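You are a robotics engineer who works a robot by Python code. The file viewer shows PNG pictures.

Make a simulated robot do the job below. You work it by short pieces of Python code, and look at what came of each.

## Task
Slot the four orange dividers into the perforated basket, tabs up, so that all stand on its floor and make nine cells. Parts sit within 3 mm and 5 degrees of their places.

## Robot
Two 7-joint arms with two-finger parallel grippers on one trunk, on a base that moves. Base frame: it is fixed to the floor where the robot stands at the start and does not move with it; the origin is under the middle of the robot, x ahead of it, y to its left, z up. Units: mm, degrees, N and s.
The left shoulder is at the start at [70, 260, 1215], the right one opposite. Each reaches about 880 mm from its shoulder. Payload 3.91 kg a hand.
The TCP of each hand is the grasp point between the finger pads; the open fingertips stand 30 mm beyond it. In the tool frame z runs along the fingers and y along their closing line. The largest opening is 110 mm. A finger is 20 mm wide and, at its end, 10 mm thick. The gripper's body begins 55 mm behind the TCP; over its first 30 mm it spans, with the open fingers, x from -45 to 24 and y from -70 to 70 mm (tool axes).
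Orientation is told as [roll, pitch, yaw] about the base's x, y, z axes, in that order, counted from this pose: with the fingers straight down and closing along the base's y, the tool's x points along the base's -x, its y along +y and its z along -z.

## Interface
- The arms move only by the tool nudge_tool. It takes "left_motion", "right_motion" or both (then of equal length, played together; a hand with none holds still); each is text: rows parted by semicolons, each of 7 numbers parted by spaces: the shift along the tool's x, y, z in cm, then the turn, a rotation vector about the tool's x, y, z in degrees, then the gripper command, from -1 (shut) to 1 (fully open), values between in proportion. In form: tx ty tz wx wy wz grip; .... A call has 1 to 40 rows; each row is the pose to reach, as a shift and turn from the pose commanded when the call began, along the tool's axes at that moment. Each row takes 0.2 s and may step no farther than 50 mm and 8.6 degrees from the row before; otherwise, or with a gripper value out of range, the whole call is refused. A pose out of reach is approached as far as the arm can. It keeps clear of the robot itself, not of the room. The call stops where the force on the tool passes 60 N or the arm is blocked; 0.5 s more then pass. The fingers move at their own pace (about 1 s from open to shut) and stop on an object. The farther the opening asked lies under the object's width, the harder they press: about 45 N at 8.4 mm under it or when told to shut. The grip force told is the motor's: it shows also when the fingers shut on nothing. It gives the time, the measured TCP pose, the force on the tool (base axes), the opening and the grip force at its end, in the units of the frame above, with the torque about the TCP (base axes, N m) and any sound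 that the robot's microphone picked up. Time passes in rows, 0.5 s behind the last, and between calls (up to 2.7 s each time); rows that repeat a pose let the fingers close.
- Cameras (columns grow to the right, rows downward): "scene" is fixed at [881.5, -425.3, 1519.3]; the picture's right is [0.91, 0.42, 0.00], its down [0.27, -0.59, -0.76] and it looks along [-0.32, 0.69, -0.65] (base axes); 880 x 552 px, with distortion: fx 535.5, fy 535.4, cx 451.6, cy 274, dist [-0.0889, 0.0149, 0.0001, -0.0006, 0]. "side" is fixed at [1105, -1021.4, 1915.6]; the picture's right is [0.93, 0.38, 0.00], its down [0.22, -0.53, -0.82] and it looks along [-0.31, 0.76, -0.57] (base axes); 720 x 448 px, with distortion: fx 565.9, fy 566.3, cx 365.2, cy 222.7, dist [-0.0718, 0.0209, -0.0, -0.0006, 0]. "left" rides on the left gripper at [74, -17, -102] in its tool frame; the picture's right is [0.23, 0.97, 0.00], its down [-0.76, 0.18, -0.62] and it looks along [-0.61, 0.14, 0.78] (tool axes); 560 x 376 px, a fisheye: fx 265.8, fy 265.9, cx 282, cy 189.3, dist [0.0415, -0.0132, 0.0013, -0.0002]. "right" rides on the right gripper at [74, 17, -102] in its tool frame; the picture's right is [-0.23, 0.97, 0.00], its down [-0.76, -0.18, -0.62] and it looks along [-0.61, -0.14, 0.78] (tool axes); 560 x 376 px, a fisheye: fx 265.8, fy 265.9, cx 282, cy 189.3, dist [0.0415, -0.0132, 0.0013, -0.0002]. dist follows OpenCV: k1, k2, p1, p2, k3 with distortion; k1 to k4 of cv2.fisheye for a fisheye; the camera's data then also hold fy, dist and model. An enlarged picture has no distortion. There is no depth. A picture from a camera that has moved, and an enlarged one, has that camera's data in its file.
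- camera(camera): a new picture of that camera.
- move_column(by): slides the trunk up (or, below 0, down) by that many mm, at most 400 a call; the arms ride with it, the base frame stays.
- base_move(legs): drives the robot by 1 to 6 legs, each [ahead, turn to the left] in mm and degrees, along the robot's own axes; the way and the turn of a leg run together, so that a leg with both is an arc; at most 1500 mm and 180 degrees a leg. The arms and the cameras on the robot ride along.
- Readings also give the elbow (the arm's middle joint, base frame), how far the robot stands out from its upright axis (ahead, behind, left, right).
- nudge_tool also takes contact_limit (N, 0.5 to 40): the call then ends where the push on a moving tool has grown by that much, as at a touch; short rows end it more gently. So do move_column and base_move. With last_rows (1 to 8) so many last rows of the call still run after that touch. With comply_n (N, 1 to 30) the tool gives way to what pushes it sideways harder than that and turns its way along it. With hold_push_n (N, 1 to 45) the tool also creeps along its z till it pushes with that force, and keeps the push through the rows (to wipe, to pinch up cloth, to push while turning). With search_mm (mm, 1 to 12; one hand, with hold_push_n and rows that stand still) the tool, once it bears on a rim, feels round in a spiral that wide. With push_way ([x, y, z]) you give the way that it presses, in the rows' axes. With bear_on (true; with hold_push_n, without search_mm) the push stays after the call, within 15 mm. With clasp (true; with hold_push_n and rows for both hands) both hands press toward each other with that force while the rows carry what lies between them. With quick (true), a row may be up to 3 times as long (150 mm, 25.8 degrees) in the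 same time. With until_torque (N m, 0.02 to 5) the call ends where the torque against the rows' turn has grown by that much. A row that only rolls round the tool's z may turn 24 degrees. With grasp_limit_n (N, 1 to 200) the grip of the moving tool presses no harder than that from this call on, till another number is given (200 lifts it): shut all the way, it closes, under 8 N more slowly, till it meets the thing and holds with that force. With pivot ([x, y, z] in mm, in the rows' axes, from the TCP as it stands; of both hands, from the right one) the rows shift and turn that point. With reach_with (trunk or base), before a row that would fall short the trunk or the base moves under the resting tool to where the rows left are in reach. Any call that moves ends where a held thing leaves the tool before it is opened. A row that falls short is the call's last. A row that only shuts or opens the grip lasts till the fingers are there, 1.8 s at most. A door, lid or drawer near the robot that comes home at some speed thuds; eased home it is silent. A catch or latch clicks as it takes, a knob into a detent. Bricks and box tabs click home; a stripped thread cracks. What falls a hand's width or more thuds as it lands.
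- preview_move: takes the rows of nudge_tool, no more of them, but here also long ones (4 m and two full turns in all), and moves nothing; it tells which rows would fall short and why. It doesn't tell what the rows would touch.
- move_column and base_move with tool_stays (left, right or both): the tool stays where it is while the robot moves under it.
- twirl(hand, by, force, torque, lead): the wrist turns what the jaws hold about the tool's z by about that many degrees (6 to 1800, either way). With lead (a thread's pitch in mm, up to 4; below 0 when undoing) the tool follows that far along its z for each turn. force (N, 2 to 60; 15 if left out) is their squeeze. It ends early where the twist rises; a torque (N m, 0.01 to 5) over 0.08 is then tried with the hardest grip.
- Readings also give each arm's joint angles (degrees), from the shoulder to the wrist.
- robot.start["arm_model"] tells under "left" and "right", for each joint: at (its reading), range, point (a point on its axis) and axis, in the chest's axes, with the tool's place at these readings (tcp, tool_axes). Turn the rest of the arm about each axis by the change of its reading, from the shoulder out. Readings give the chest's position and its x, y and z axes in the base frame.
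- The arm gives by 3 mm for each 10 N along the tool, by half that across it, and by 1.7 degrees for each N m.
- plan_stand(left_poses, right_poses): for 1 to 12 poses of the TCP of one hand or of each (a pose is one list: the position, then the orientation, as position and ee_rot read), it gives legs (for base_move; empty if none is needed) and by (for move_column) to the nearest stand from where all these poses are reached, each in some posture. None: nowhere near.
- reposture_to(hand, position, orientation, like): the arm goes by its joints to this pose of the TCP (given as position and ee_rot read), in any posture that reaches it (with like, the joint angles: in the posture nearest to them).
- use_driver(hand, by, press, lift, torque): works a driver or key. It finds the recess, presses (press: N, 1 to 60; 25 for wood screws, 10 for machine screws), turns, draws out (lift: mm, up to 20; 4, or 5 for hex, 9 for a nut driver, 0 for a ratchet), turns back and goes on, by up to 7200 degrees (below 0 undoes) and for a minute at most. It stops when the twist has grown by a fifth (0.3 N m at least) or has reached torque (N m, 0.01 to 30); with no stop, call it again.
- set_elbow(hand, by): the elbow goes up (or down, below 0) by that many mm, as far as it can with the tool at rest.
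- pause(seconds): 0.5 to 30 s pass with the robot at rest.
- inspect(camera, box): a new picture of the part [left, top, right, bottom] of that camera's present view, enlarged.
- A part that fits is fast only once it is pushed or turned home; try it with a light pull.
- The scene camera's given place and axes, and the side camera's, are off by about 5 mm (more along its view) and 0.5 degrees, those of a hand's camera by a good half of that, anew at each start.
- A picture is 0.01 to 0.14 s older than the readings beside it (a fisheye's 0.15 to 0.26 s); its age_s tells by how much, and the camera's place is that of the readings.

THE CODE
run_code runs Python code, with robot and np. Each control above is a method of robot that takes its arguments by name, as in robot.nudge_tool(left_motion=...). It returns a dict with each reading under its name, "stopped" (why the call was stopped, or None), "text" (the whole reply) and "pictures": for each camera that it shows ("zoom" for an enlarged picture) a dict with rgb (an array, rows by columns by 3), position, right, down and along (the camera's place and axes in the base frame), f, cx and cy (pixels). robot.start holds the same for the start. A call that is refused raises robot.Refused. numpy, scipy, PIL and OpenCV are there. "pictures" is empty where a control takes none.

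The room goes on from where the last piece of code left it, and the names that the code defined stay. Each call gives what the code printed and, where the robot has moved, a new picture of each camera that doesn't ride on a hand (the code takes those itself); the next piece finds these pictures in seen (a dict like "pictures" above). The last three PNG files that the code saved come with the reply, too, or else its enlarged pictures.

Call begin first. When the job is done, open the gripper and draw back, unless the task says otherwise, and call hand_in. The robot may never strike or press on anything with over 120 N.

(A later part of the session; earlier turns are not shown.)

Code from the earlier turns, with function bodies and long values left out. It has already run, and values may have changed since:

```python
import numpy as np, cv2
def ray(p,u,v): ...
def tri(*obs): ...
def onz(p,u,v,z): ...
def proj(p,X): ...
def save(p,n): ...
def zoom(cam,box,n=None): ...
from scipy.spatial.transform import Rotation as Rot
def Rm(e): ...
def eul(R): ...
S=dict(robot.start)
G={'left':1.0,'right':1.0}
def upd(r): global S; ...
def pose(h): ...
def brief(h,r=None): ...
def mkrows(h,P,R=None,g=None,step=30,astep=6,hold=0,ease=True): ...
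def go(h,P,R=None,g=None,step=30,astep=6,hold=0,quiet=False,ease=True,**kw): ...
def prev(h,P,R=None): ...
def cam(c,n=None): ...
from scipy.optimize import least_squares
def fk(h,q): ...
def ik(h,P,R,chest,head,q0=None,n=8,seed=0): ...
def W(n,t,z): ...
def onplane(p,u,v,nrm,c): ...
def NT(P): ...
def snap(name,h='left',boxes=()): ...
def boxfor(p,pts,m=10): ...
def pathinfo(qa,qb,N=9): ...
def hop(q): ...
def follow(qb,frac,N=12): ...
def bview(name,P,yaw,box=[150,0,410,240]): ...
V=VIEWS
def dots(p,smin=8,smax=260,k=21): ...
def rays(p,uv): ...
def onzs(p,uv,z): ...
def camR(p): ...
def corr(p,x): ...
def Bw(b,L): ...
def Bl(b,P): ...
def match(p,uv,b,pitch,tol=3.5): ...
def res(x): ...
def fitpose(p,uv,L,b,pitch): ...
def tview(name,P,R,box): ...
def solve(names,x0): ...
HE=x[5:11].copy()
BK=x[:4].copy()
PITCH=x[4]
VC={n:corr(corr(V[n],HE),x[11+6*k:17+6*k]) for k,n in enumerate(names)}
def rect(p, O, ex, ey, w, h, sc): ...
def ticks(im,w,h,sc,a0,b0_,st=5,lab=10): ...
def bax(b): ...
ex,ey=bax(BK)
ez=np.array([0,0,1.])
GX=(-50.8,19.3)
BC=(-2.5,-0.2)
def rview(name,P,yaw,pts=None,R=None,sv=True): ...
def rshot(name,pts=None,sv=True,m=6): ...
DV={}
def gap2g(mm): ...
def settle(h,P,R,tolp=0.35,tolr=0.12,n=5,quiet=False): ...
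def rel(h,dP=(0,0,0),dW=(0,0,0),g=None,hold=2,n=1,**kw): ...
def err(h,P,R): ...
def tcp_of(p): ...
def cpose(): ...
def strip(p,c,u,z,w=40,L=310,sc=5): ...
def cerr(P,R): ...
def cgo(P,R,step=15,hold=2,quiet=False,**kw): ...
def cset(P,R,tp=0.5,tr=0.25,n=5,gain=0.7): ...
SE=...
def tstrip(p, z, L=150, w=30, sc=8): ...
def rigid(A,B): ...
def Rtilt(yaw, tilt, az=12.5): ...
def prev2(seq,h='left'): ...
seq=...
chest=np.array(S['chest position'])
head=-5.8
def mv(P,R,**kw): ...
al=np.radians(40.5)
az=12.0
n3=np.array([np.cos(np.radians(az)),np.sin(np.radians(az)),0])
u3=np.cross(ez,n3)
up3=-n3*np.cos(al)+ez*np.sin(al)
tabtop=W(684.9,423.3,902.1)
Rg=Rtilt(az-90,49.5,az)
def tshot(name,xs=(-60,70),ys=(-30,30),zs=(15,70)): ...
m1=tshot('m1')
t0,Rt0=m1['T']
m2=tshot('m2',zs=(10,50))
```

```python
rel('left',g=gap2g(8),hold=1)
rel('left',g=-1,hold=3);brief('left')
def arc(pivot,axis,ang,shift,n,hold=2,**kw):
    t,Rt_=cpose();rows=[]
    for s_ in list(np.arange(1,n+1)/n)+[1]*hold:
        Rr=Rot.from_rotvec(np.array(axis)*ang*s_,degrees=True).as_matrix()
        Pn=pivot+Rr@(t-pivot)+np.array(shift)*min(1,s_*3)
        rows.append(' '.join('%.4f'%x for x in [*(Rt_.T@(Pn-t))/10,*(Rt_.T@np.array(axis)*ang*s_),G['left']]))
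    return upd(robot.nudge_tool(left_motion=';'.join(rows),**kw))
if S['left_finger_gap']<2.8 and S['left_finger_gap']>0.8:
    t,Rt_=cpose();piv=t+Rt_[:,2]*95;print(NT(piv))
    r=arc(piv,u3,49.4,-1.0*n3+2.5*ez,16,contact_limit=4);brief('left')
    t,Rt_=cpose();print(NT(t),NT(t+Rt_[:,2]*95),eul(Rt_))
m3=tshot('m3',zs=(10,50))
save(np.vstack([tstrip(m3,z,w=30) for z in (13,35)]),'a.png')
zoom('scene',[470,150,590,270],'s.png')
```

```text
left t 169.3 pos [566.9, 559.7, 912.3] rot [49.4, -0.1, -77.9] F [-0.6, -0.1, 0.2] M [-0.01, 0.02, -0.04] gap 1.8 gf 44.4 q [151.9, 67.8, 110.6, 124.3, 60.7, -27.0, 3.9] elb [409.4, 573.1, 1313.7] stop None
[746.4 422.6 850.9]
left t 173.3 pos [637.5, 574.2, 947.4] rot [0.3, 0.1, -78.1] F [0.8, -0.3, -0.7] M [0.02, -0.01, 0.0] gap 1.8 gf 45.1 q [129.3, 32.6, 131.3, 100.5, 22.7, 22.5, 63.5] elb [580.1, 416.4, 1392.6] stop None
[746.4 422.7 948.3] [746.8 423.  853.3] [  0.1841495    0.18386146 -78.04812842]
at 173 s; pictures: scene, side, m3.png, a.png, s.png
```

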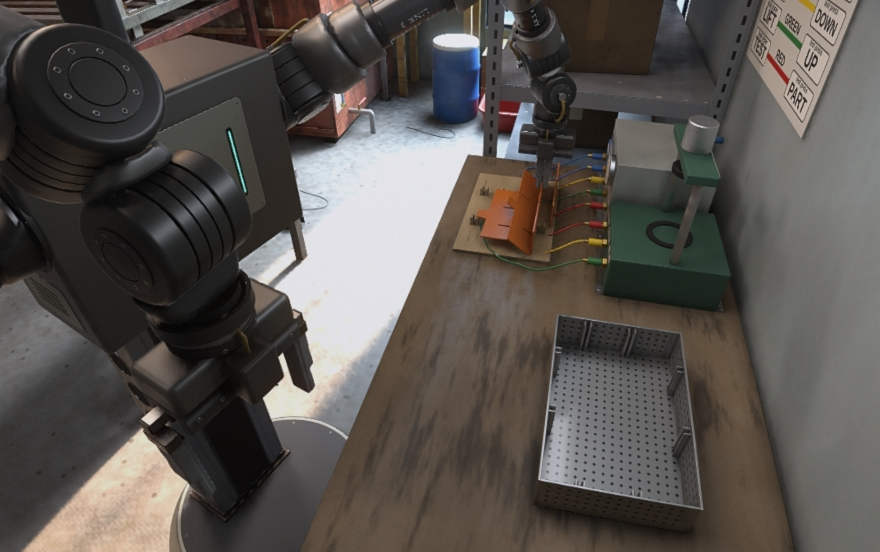

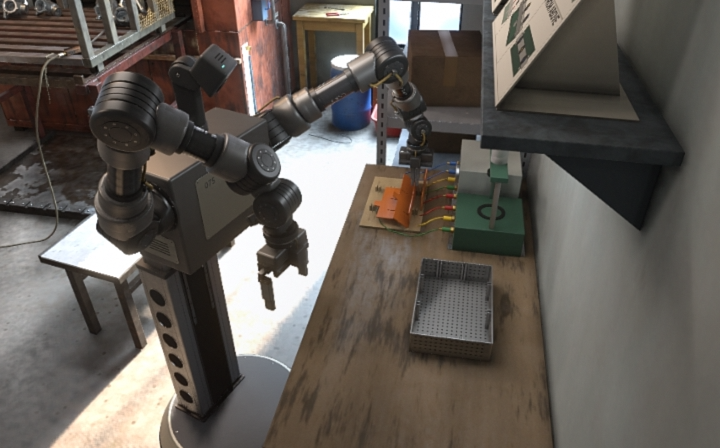

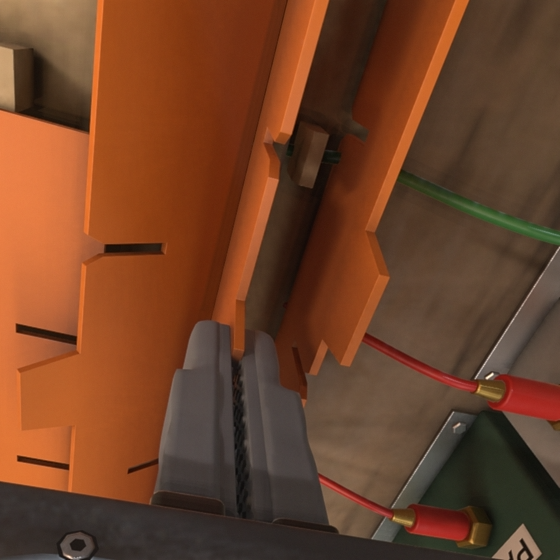

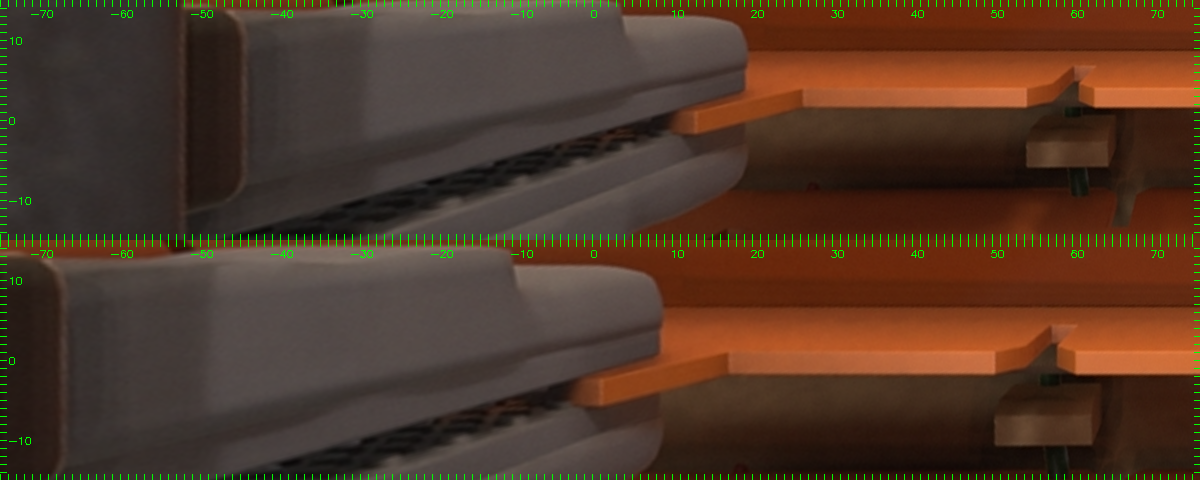

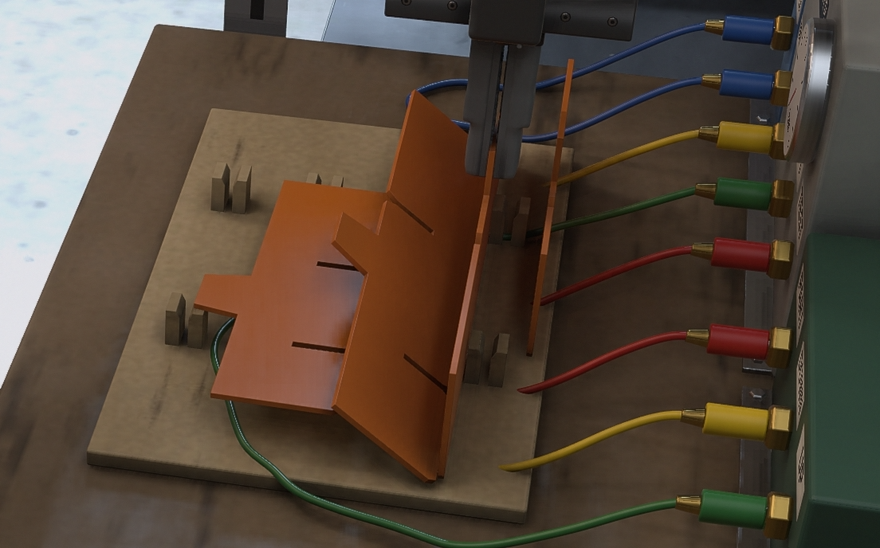

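```python
r=rel('left',[0,0,-7],n=10,contact_limit=2);brief('left');print(NT(cpose()[0]))
rel('left',g=gap2g(8),hold=2);brief('left')
r=rel('left',[0,0,-30],n=8,contact_limit=3);brief('left');print(NT(cpose()[0]))
m4=tshot('m4',zs=(-20,30))
rel('left',g=-1,hold=3);brief('left')
m5=tshot('m5',zs=(-20,30))
save(np.vstack([tstrip(m,z,w=30) for m in (m4,m5) for z in (-17,5)]),'a.png')
```

```text
left t 175.1 pos [638.1, 575.3, 943.8] rot [0.2, 0.1, -78.0] F [-0.7, 0.8, -0.3] M [-0.02, 0.06, 0.08] gap 1.8 gf 45.0 q [128.9, 32.7, 131.6, 100.2, 22.7, 22.4, 63.7] elb [584.5, 416.6, 1393.8] stop stopped in row 6 (left hand): the force on the tool changed by as much as was asked; the commanded pose now lies on the row's line, as far along as the tool got
[747.3 422.5 943.6]
left t 176.1 pos [636.0, 574.2, 943.1] rot [0.2, 0.0, -78.0] F [-0.3, 0.9, -0.9] M [0.0, -0.02, 0.01] gap 7.3 gf 0.2 q [128.9, 32.8, 131.5, 100.3, 22.8, 22.3, 63.6] elb [582.5, 418.5, 1394.5] stop None
left t 178.3 pos [636.7, 575.6, 913.3] rot [0.2, 0.0, -78.0] F [0.2, 0.2, 0.2] M [-0.02, 0.03, -0.02] gap 7.3 gf 0.2 q [124.6, 34.7, 134.2, 98.7, 22.8, 19.8, 64.0] elb [590.8, 422.7, 1367.6] stop None
[745.8 425.1 914.8]
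left t 179.5 pos [636.9, 575.7, 913.2] rot [0.0, 0.0, -78.0] F [0.5, 0.9, 0.0] M [-0.01, 0.0, 0.02] gap 2.2 gf 44.6 q [124.6, 34.7, 134.2, 98.7, 22.8, 19.8, 64.1] elb [590.8, 422.7, 1367.6] stop None
at 180 s; pictures: scene, side, m4.png, m5.png, a.png
```

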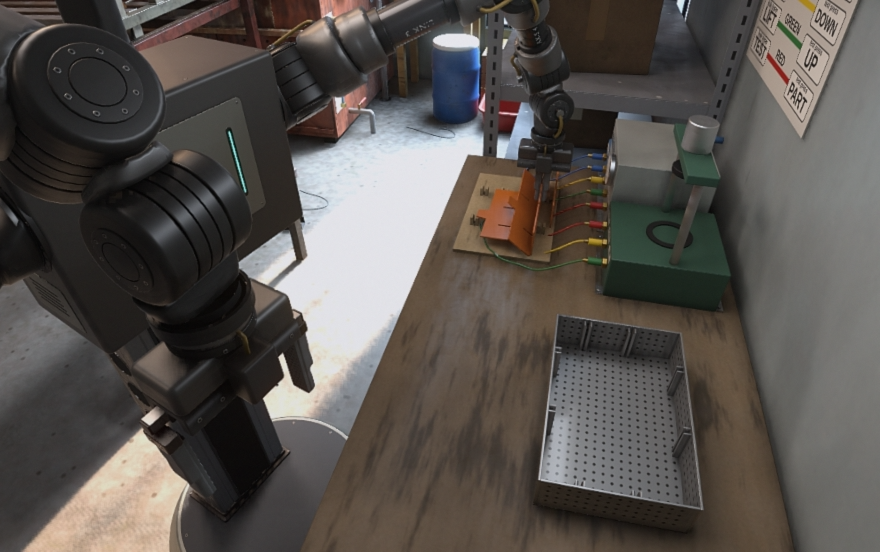

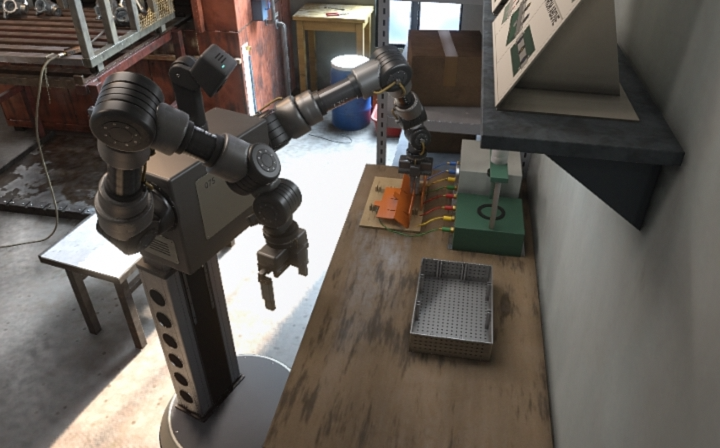

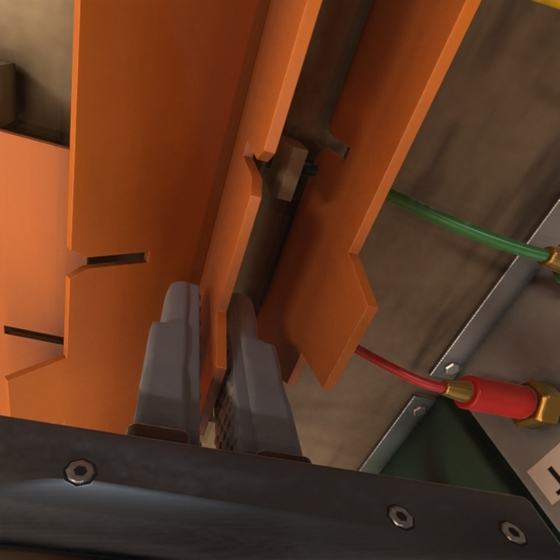

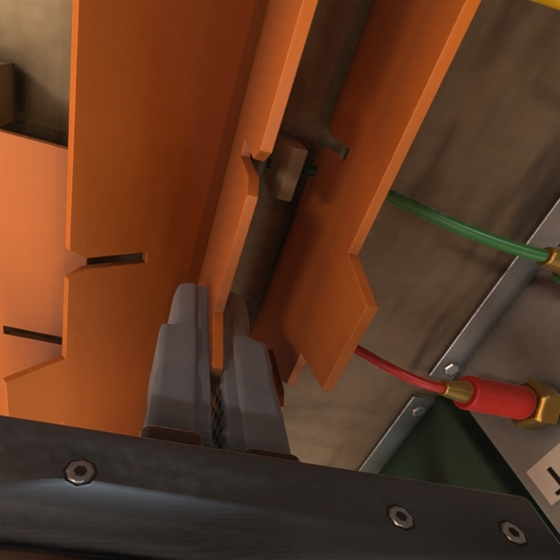

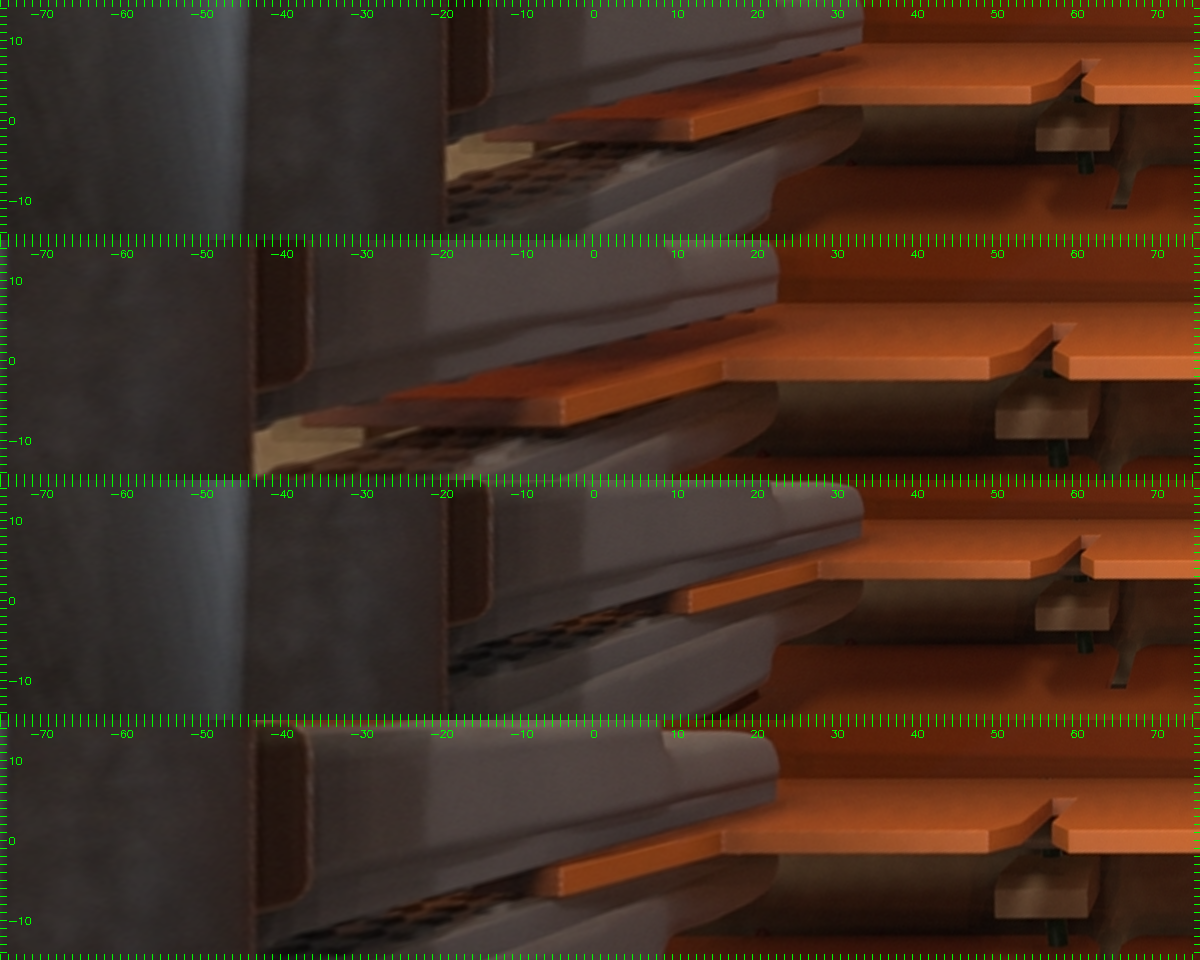

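```python
def chk(r):
    if r['stopped']: brief('left');raise RuntimeError(r['stopped'])
    return r
chk(rel('left',[0,0,30],n=8,hold=1));brief('left')
t,Rt_=cpose();Rl=Rm([0,0,BK[3]-90])
mv(W(746,200,945),Rl,step=12,hold=1)
m6=tshot('m6',zs=(-20,30))
save(np.vstack([tstrip(m,5,w=30) for m in (m5,m6)]),'a.png')
Pb=Bw(BK,[GX[1],20.8,0])[0]
prev2([(W(746,40,945),Rl),(W(746,40,990),Rl),(np.r_[Pb[:2],990],Rl),(np.r_[Pb[:2],910],Rl)])
for hd in (-5.8,-14,-22.7):
  for z in (990,910): print(hd,ik('left',np.r_[Pb[:2],z],Rl,chest,hd,q0=np.array([110,-5,125,60,60,30,140.]),n=1)[0])
```

```text
left t 181.4 pos [636.6, 574.2, 944.6] rot [0.0, 0.0, -78.1] F [0.0, 0.6, -1.1] M [0.01, -0.04, 0.03] gap 2.2 gf 44.7 q [128.5, 32.6, 131.2, 100.0, 23.4, 22.4, 63.9] elb [584.5, 415.7, 1390.1] stop None
left t 186.0 pos [685.1, 357.7, 943.2] rot [0.0, 0.1, -78.1] F [0.2, 0.7, -0.6] M [0.01, 0.0, 0.02] gap 2.2 gf 45.3 q [115.6, -4.6, 128.5, 117.8, 47.1, 7.5, 90.7] elb [659.1, 178.9, 1359.9] stop None
left hand would fall short: row 1, 2, 3 (row 1: the arm would meet the robot's body; short by 10.0 mm and 0.0 degrees; another posture of the arm reaches the last pose; with reach_with the robot looks for a place from which the rows are in reach)
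-5.8 (np.float64(0.0), 1, array([107., -11., 146.,  49.,  57.,  45., 154.]), array([ 667.,  127., 1301.]))
-5.8 (np.float64(0.0), 5, array([ 98., -11., 142.,  45.,  55.,  40., 155.]), array([ 676.,  127., 1242.]))
-14 (np.float64(0.0), 10, array([111.,  -9., 137.,  66.,  56.,  36., 147.]), array([ 684.,   79., 1329.]))
-14 (np.float64(0.0), 12, array([102.,  -9., 135.,  63.,  55.,  29., 148.]), array([ 697.,   75., 1270.]))
-22.7 (np.float64(0.0), 16, array([113.,  -4., 131.,  80.,  55.,  30., 139.]), array([ 704.,   39., 1347.]))
-22.7 (np.float64(0.0), 17, array([104.,  -4., 130.,  76.,  55.,  22., 141.]), array([ 721.,   33., 1284.]))
at 186 s; pictures: scene, side, m6.png, a.png
```

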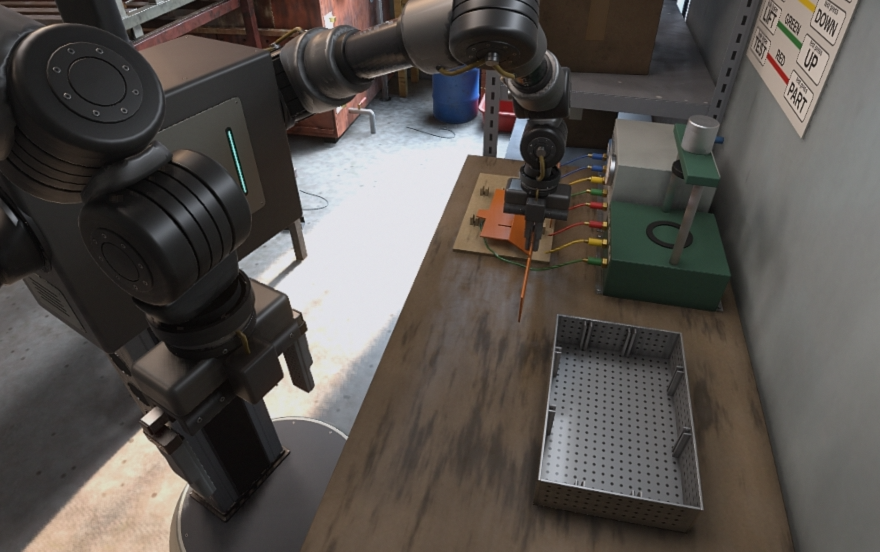

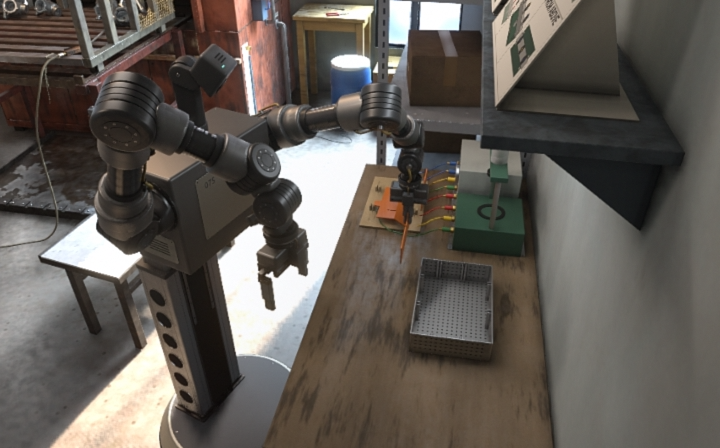

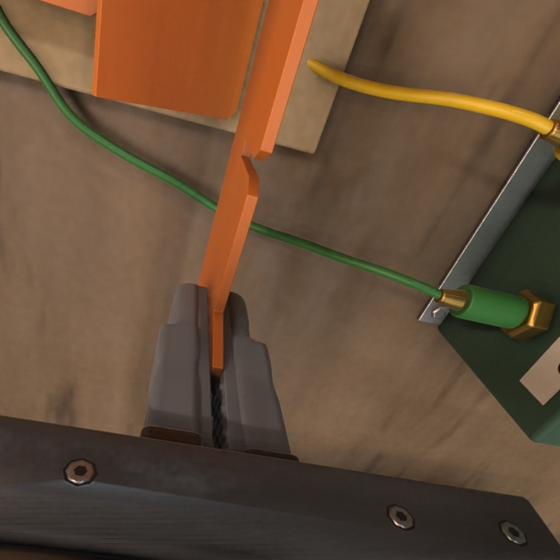

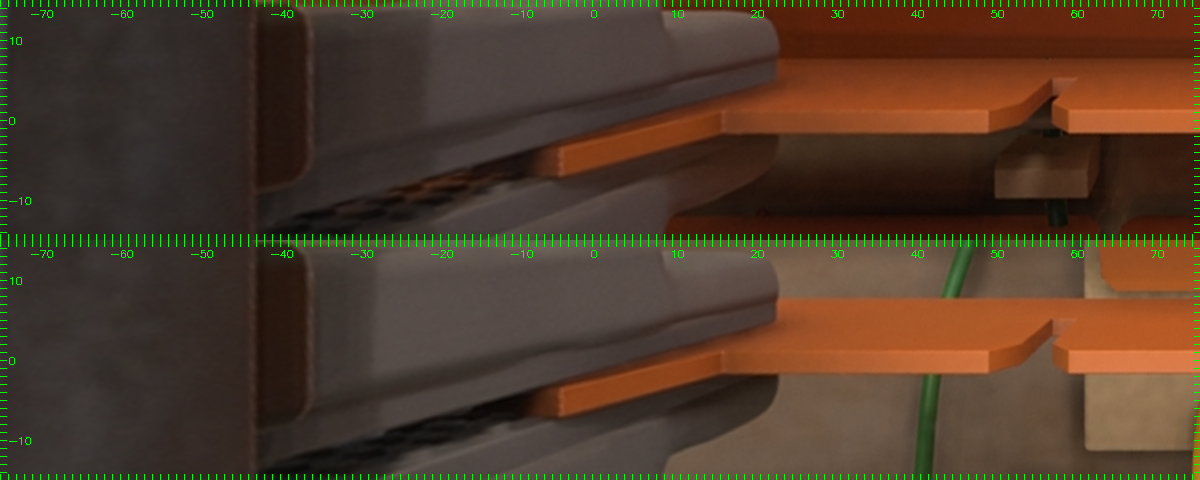

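```python
chk(rel('left',[0,0,50],n=7,hold=0))
r=chk(upd(robot.base_move(legs=[[0,-17.5]],contact_limit=15)));brief('left');print(S['robot x, y, heading'],NT(S['left_position']))
chest=np.array(S['chest position']);head=np.degrees(np.arctan2(S['chest axes'][0][1],S['chest axes'][0][0]))
prev2([(np.r_[Pb[:2],990],Rl),(np.r_[Pb[:2],910],Rl)])
mv(np.r_[Pb[:2],992],Rl,step=12,astep=3,hold=2)
zs1=corr(zoom('scene',[540,270,720,520],'s.png'),SE)
m7=tshot('m7',xs=(-100,75),ys=(-110,110),zs=(5,140))
```

```text
left t 190.7 pos [781.4, 196.0, 994.1] rot [0.1, 0.2, -95.6] F [-0.5, 0.0, -0.9] M [0.03, 0.02, 0.02] gap 2.2 gf 45.0 q [121.7, -6.4, 125.0, 119.2, 48.8, 13.9, 89.9] elb [680.8, 32.7, 1401.3] stop None
[214.2, -31.0, -23.3] [805.3  22.2 994.1]
every row is in reach
left t 194.4 pos [921.4, 115.7, 991.9] rot [-0.3, -0.1, -77.9] F [0.0, 0.5, 0.0] M [-0.01, 0.0, 0.01] gap 2.2 gf 45.0 q [112.9, -4.3, 128.2, 80.6, 57.6, 28.3, 138.8] elb [708.8, 33.8, 1347.3] stop None
at 194 s; pictures: scene, side, s.png, m7.png
```

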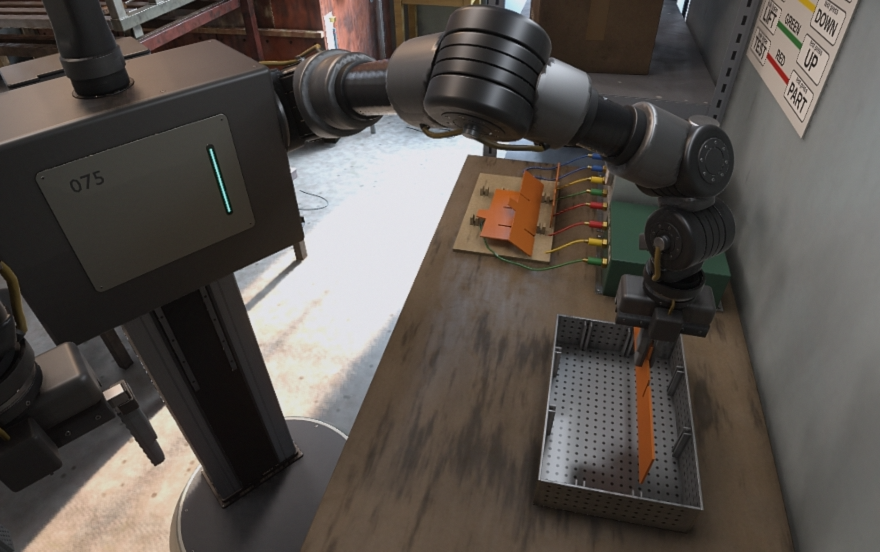

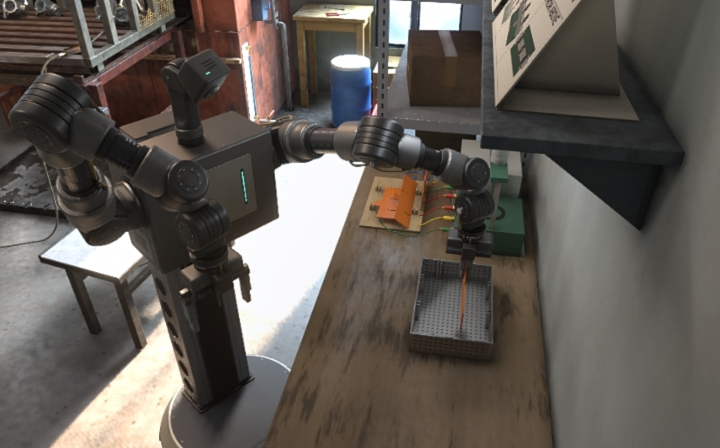

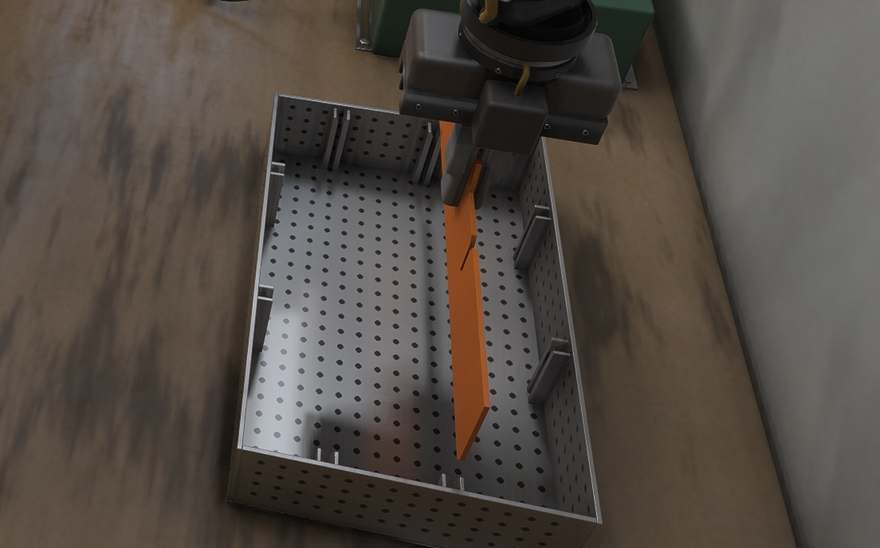

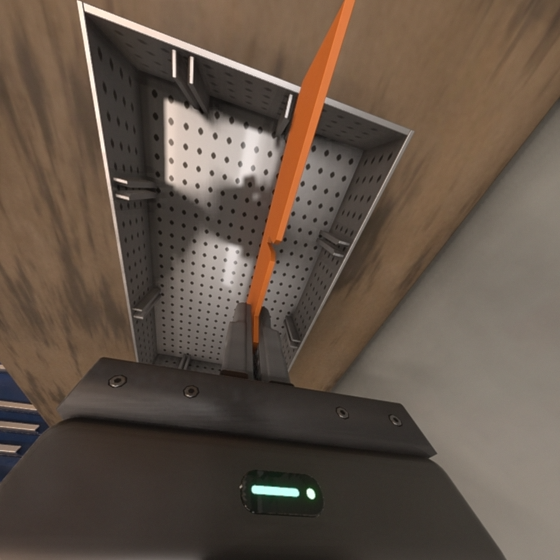

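```python
def uncorr(p,x):
    q=dict(p);R=camR(p)@Rot.from_rotvec(x[3:6],degrees=True).as_matrix().T
    q['position']=np.array(p['position'])-R@x[:3];q['right'],q['down'],q['along']=R.T;return q
LAST={'y':np.zeros(6)}
def bpose(sv=None,verbose=False):
    z=zoom('left',[130,0,400,225],sv);pc=corr(z,HE);uv=dots(z,smax=500,k=27)
    y=np.zeros(6)
    for tol in (3.5,1.5,0.7):
        m=match(corr(pc,y),uv,BK,PITCH,tol)
        s=least_squares(lambda y:np.r_[(proj(corr(pc,y),Bw(BK,m[1]*PITCH))-m[0]).ravel()/.3,y/[1.5,1.5,1.5,.3,.3,.3]],y,loss='soft_l1',x_scale=[1,1,1,.2,.2,.2]);y=s.x
    pf=corr(pc,y);T=tcp_of(uncorr(pf,HE));pf['T']=T
    if verbose: print('dots',len(m[0]),'of',len(uv),'res',round(np.median(abs(s.fun))*.3,2),'shift',(T[0]-tcp_of(z)[0]).round(2))
    LAST['p']=pf
    return T
def divpts(T,xc,ztop,L):
    t,Rt_=T
    return np.array([t+Rt_@[xc+sx*L/2,0,ztop+dz] for sx,dz in ((1,0),(1,60),(-1,60),(-1,0))])
def outline(kind):
    L={'long':290,'short':190}[kind];return L
T=bpose('l.png',True);print(Bl(BK,divpts(T,-21,5,290)).round(2))
def overlay(p,pts,name,sc=2,col=(0,255,0)):
    im=cv2.resize(p['rgb'],None,fx=sc,fy=sc,interpolation=cv2.INTER_CUBIC)
    for q in proj(p,pts): cv2.circle(im,tuple(int(round(a)) for a in (q+.5)*sc-.5),2,col,-1)
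    save(im,name)
zs2=corr(zoom('scene',[610,430,680,510]),SE)
dp=divpts(T,-21,5,290);overlay(zs2,np.vstack([dp+ex*1.5,dp-ex*1.5,Bw(BK,[[GX[1]+a,b,57.7] for a in(-5,5) for b in (-137.7,-147.7)])]),'s.png',1)
save(np.vstack([tstrip(m7,5,w=30,L=300,sc=5),tstrip(m7,65,w=30,L=300,sc=5)]),'a.png')
```

```text
dots 238 of 284 res 0.15 shift [-0.12 -0.75  0.44]
[[  17.65  146.26  141.83]
 [  17.5   146.18   81.83]
 [  17.67 -143.82   82.24]
 [  17.82 -143.74  142.24]]
at 194 s; pictures: l.png, s.png, a.png
```

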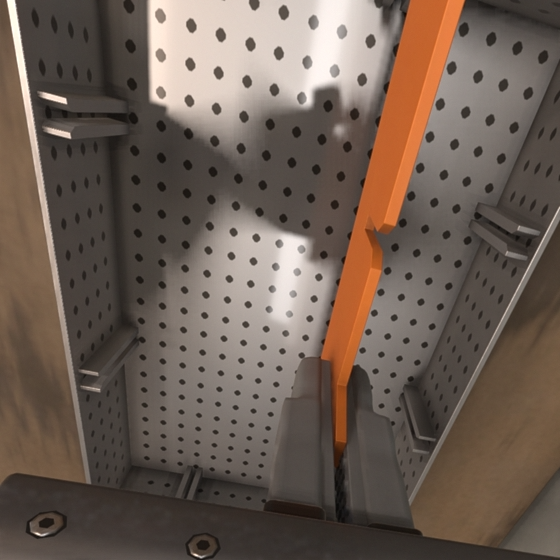

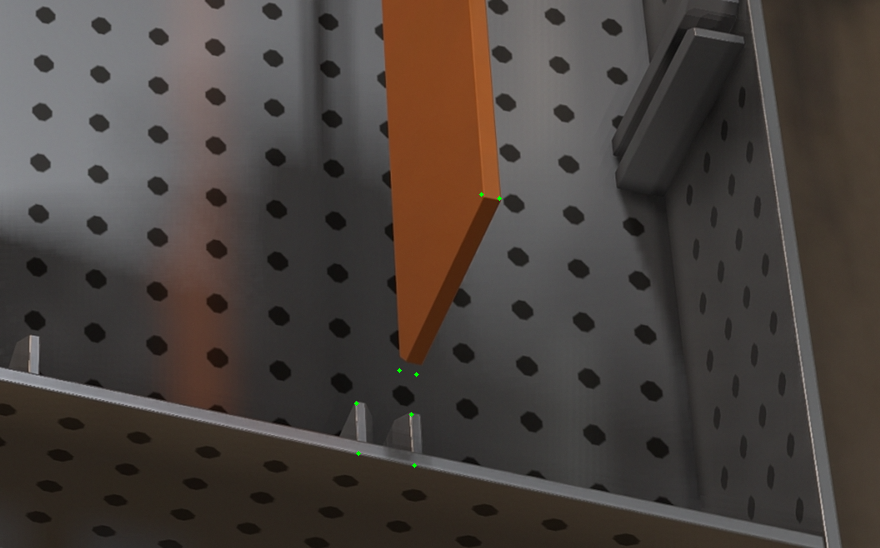

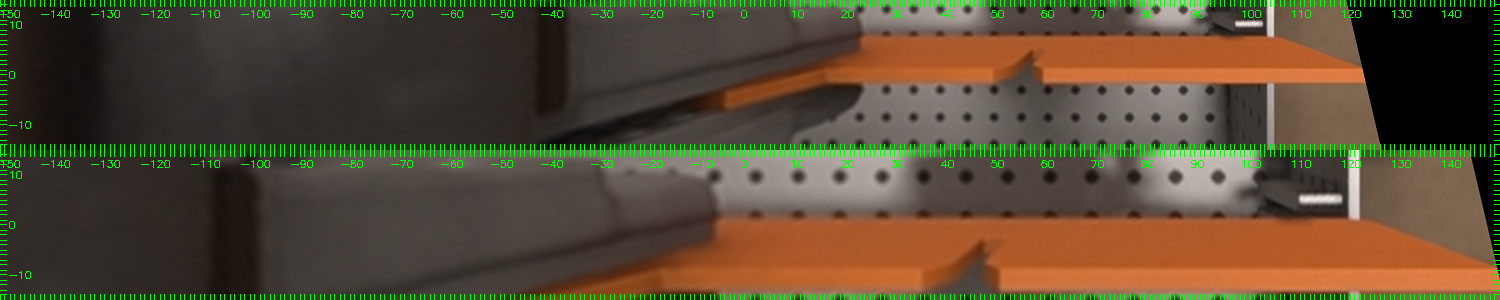

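```python
def target(center,yaw,xc,ztop,zb):
    Rr=Rm([0,0,yaw]);c=Bw(BK,[center[0],center[1],zb])[0]
    return c-Rr@[xc,0,ztop+60],Rr
HOLD={}
def report(T=None):
    T=T or bpose();d=Bl(BK,divpts(T,HOLD['xc'],HOLD['zt'],HOLD['L']))
    print('bottom ends',d[1].round(1),d[2].round(1),'top-bottom',(d[0]-d[1])[:2].round(1),'F',S.get('left_mean force'),'M',S['left_moment'],'gap',S['left_finger_gap'])
    return T
def align(zb,n=4,tp=0.6,tr=0.3,gain=0.8):
    P,Rr=target(HOLD['c'],HOLD['yaw'],HOLD['xc'],HOLD['zt'],zb)
    for i in range(n+1):
        T=report();t,Rc_=T
        er=Rot.from_matrix(Rr@Rc_.T).as_rotvec(degrees=True)
        lev=np.array([HOLD['xc'],0,HOLD['zt']+60]);ep=(P+Rr@lev)-(t+Rc_@lev)
        if i==n or (np.abs(ep[:2]).max()<tp and abs(ep[2])<2 and np.abs(er).max()<tr): break
        w=er*(np.abs(er)>0.2)*gain
        dp=ep*np.array([gain,gain,1])-np.cross(np.radians(w),Rc_@lev)
        chk(rel('left',dp,w,n=int(max(2,np.ceil(np.linalg.norm(dp)/5))),contact_limit=4))
    return T
HOLD.update(c=(GX[1],BC[1]),yaw=BK[3]-90,xc=-21,zt=5,L=290)
T=align(67)
```

```text
bottom ends [ 17.5 146.2  81.8] [  17.7 -143.8   82.2] top-bottom [0.1 0.1] F [0.1, -0.22, -0.44] M [-0.01, 0.0, 0.01] gap 2.2
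bottom ends [ 19.9 145.4  66.7] [  19.9 -144.6   67. ] top-bottom [0.1 0.1] F [-0.11, 0.38, -0.84] M [0.0, 0.01, 0.01] gap 2.2
bottom ends [ 19.4 144.   66.7] [  19.4 -146.    67. ] top-bottom [0.1 0.1] F [0.15, -0.38, -0.45] M [0.01, 0.02, 0.01] gap 2.2
bottom ends [ 19.4 145.2  67.2] [  19.4 -144.8   67.6] top-bottom [0.1 0.1] F [-0.23, -0.16, -0.57] M [-0.03, -0.01, 0.03] gap 2.2
at 198 s; pictures: scene, side, 243_zoom.png, 245_zoom.png, 247_zoom.png
```

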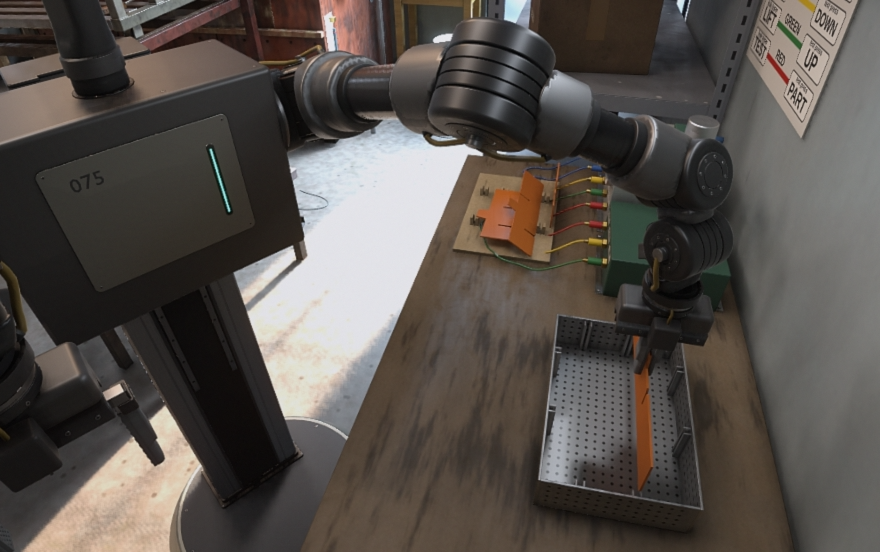

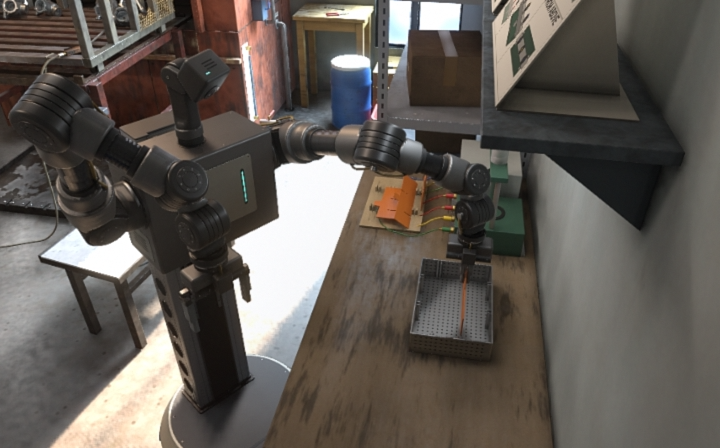

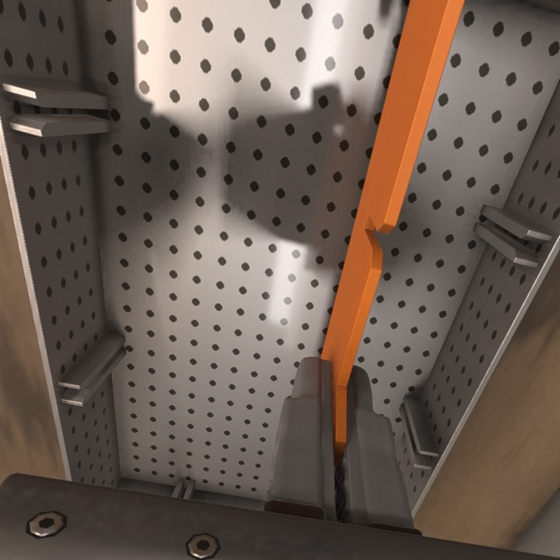

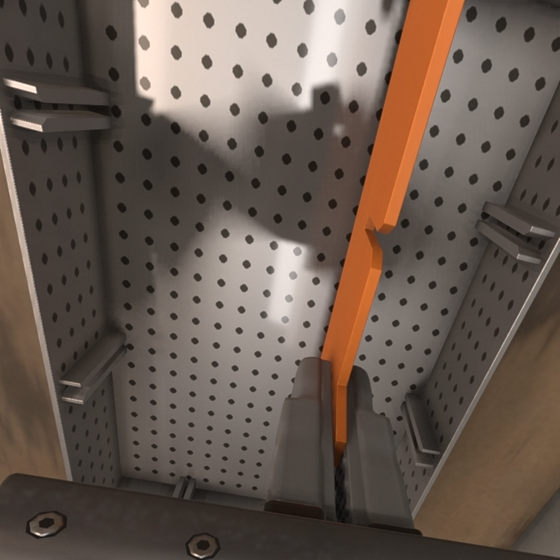

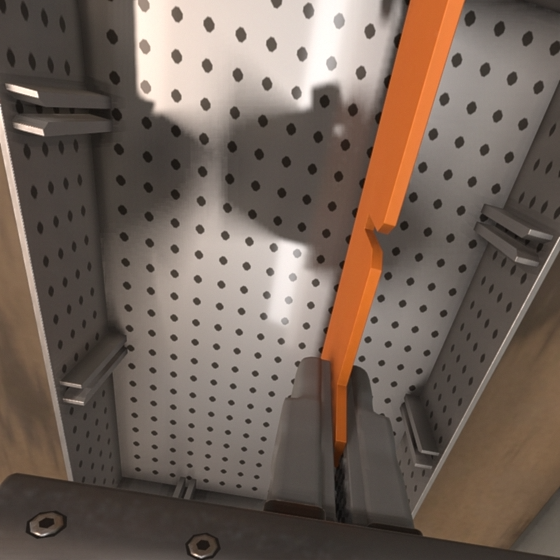

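```python
def down(mm,lim=4,st=2.0):
    r=rel('left',[0,0,-mm],n=int(np.ceil(mm/st)),contact_limit=lim,hold=3);print('stop:',r['stopped']);return report()
T=down(22)
zoom('scene',[540,290,720,520],'s.png')
```

```text
stop: None
bottom ends [ 19.5 144.5  45. ] [  19.7 -145.5   45.7] top-bottom [0.1 0.1] F [-0.15, 0.0, -0.47] M [-0.02, 0.02, 0.0] gap 2.2
at 201 s; pictures: scene, side, s.png
```

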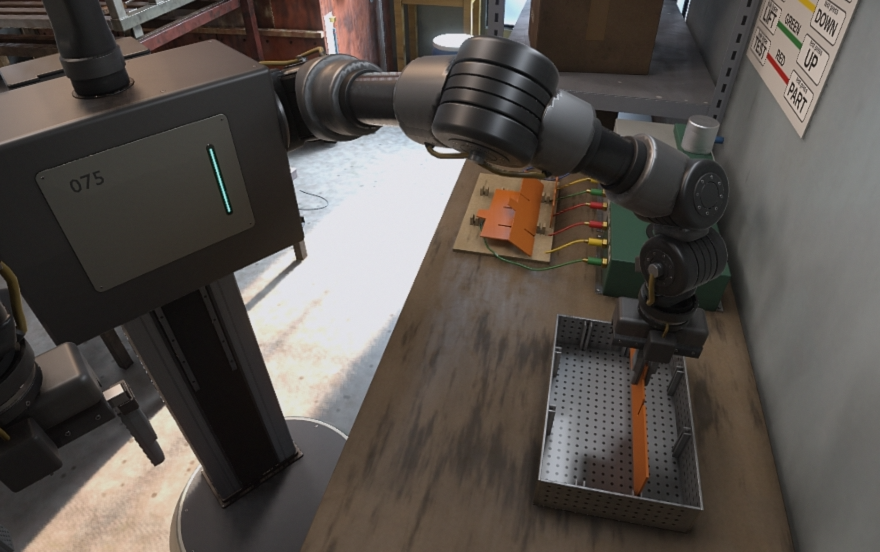

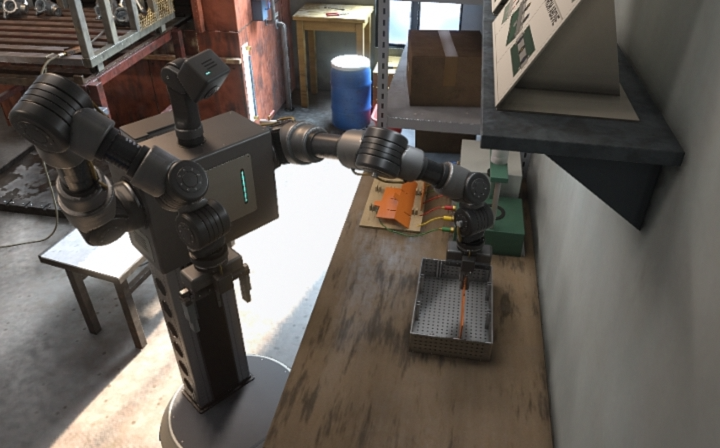

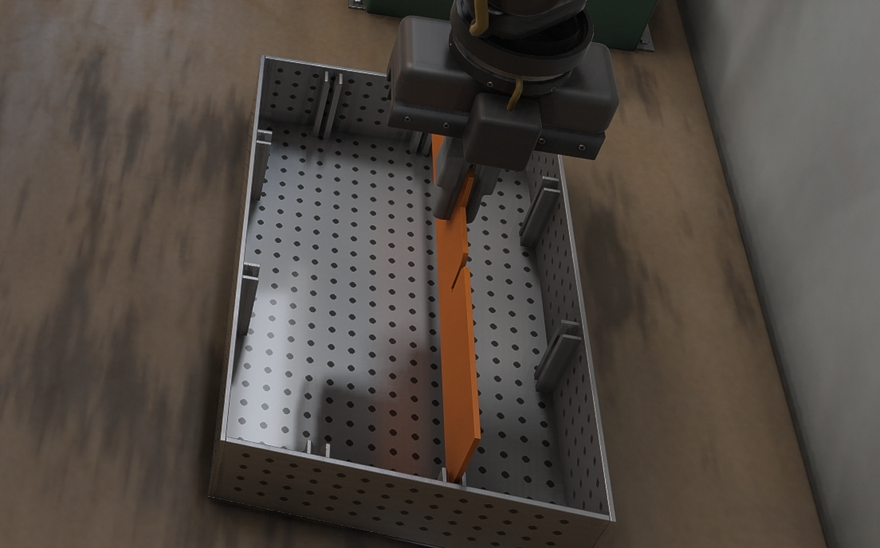

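```python
T=down(38,5,3)
T=align(6,n=2,tp=0.45,tr=0.5)
T=down(9,4,0.8)
save(LAST['p'],'l.png')
```

```text
stop: None
bottom ends [ 19.5 144.4   7.1] [  19.6 -145.6    7.4] top-bottom [0.2 0.1] F [-0.42, -0.1, -0.27] M [0.01, 0.02, 0.03] gap 2.2
bottom ends [ 19.5 144.4   7.1] [  19.6 -145.6    7.4] top-bottom [0.2 0.1] F [-0.42, -0.1, -0.27] M [0.01, 0.02, 0.03] gap 2.2
stop: None
bottom ends [ 1.940e+01  1.445e+02 -1.000e-01] [  19.6 -145.5   -0.2] top-bottom [ 0.1 -0. ] F [-0.43, 0.11, 2.97] M [0.05, 0.03, 0.06] gap 2.2
at 208 s; pictures: scene, side, l.png
```

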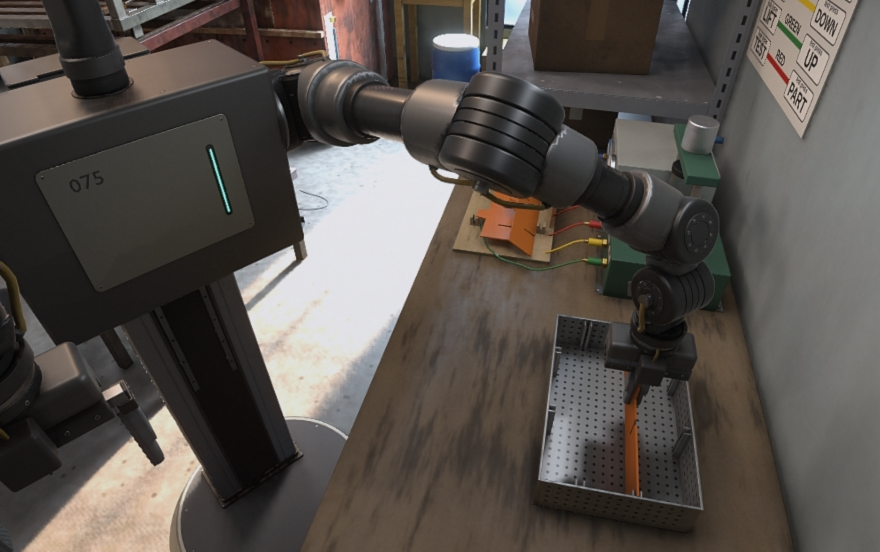

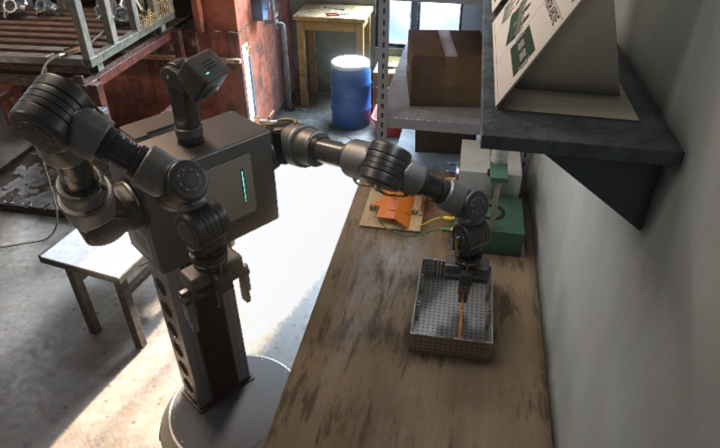

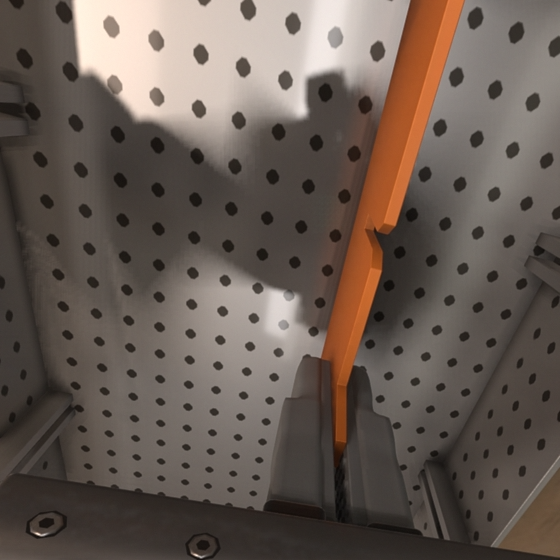

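```python
rel('left',g=gap2g(18),hold=2)
chk(rel('left',[0,0,110],n=11,hold=2))
T=bpose(verbose=True);pf=LAST['p']
cD3=Bw(BK,[GX[1],0,0])[0]
a=strip(pf,cD3,ey,BK[2]+60,w=24)
mv(W(780,120,1030),Rm([0,0,-77.4]))
c,u=DV['d4'];tab=c-13*u;R=Rm([0,0,-77.3])
mv(np.r_[tab[:2],1010],R)
cgo(np.r_[tab[:2],972],R,step=8)
n1=tshot('n1',xs=(-80,85),zs=(30,70))
ims=[a]+[strip(n1,c,u,z,w=40) for z in (909,931,942)]
for im in ims: im[im.shape[0]//2,::6]=(0,0,255)
save(np.vstack(ims),'a.png')
```

```text
dots 256 of 314 res 0.14 shift [-1.73  0.14 -0.23]
left t 214.7 pos [735.1, 283.9, 1029.9] rot [-0.1, -0.2, -77.5] F [0.0, 0.3, 0.4] M [-0.04, -0.01, -0.01] gap 18.2 gf 0.0 q [120.5, -0.3, 106.6, 125.8, 59.3, 15.6, 90.7] elb [696.0, 73.2, 1399.2] stop None
left t 217.7 pos [661.5, 606.5, 1009.9] rot [0.2, 0.2, -77.4] F [0.9, 0.4, -0.1] M [-0.03, -0.02, -0.02] gap 18.2 gf 0.0 q [127.9, 46.5, 89.6, 90.9, 60.4, 24.3, 71.9] elb [670.7, 378.3, 1361.2] stop None
err [-0.67 -2.16  0.62] [-0.34  0.15 -0.34] F [-0.2, 0.1, -0.8] [-0.03, -0.1, -0.03] gap 18.2 stop None
at 219 s; pictures: scene, side, n1.png, a.png
```

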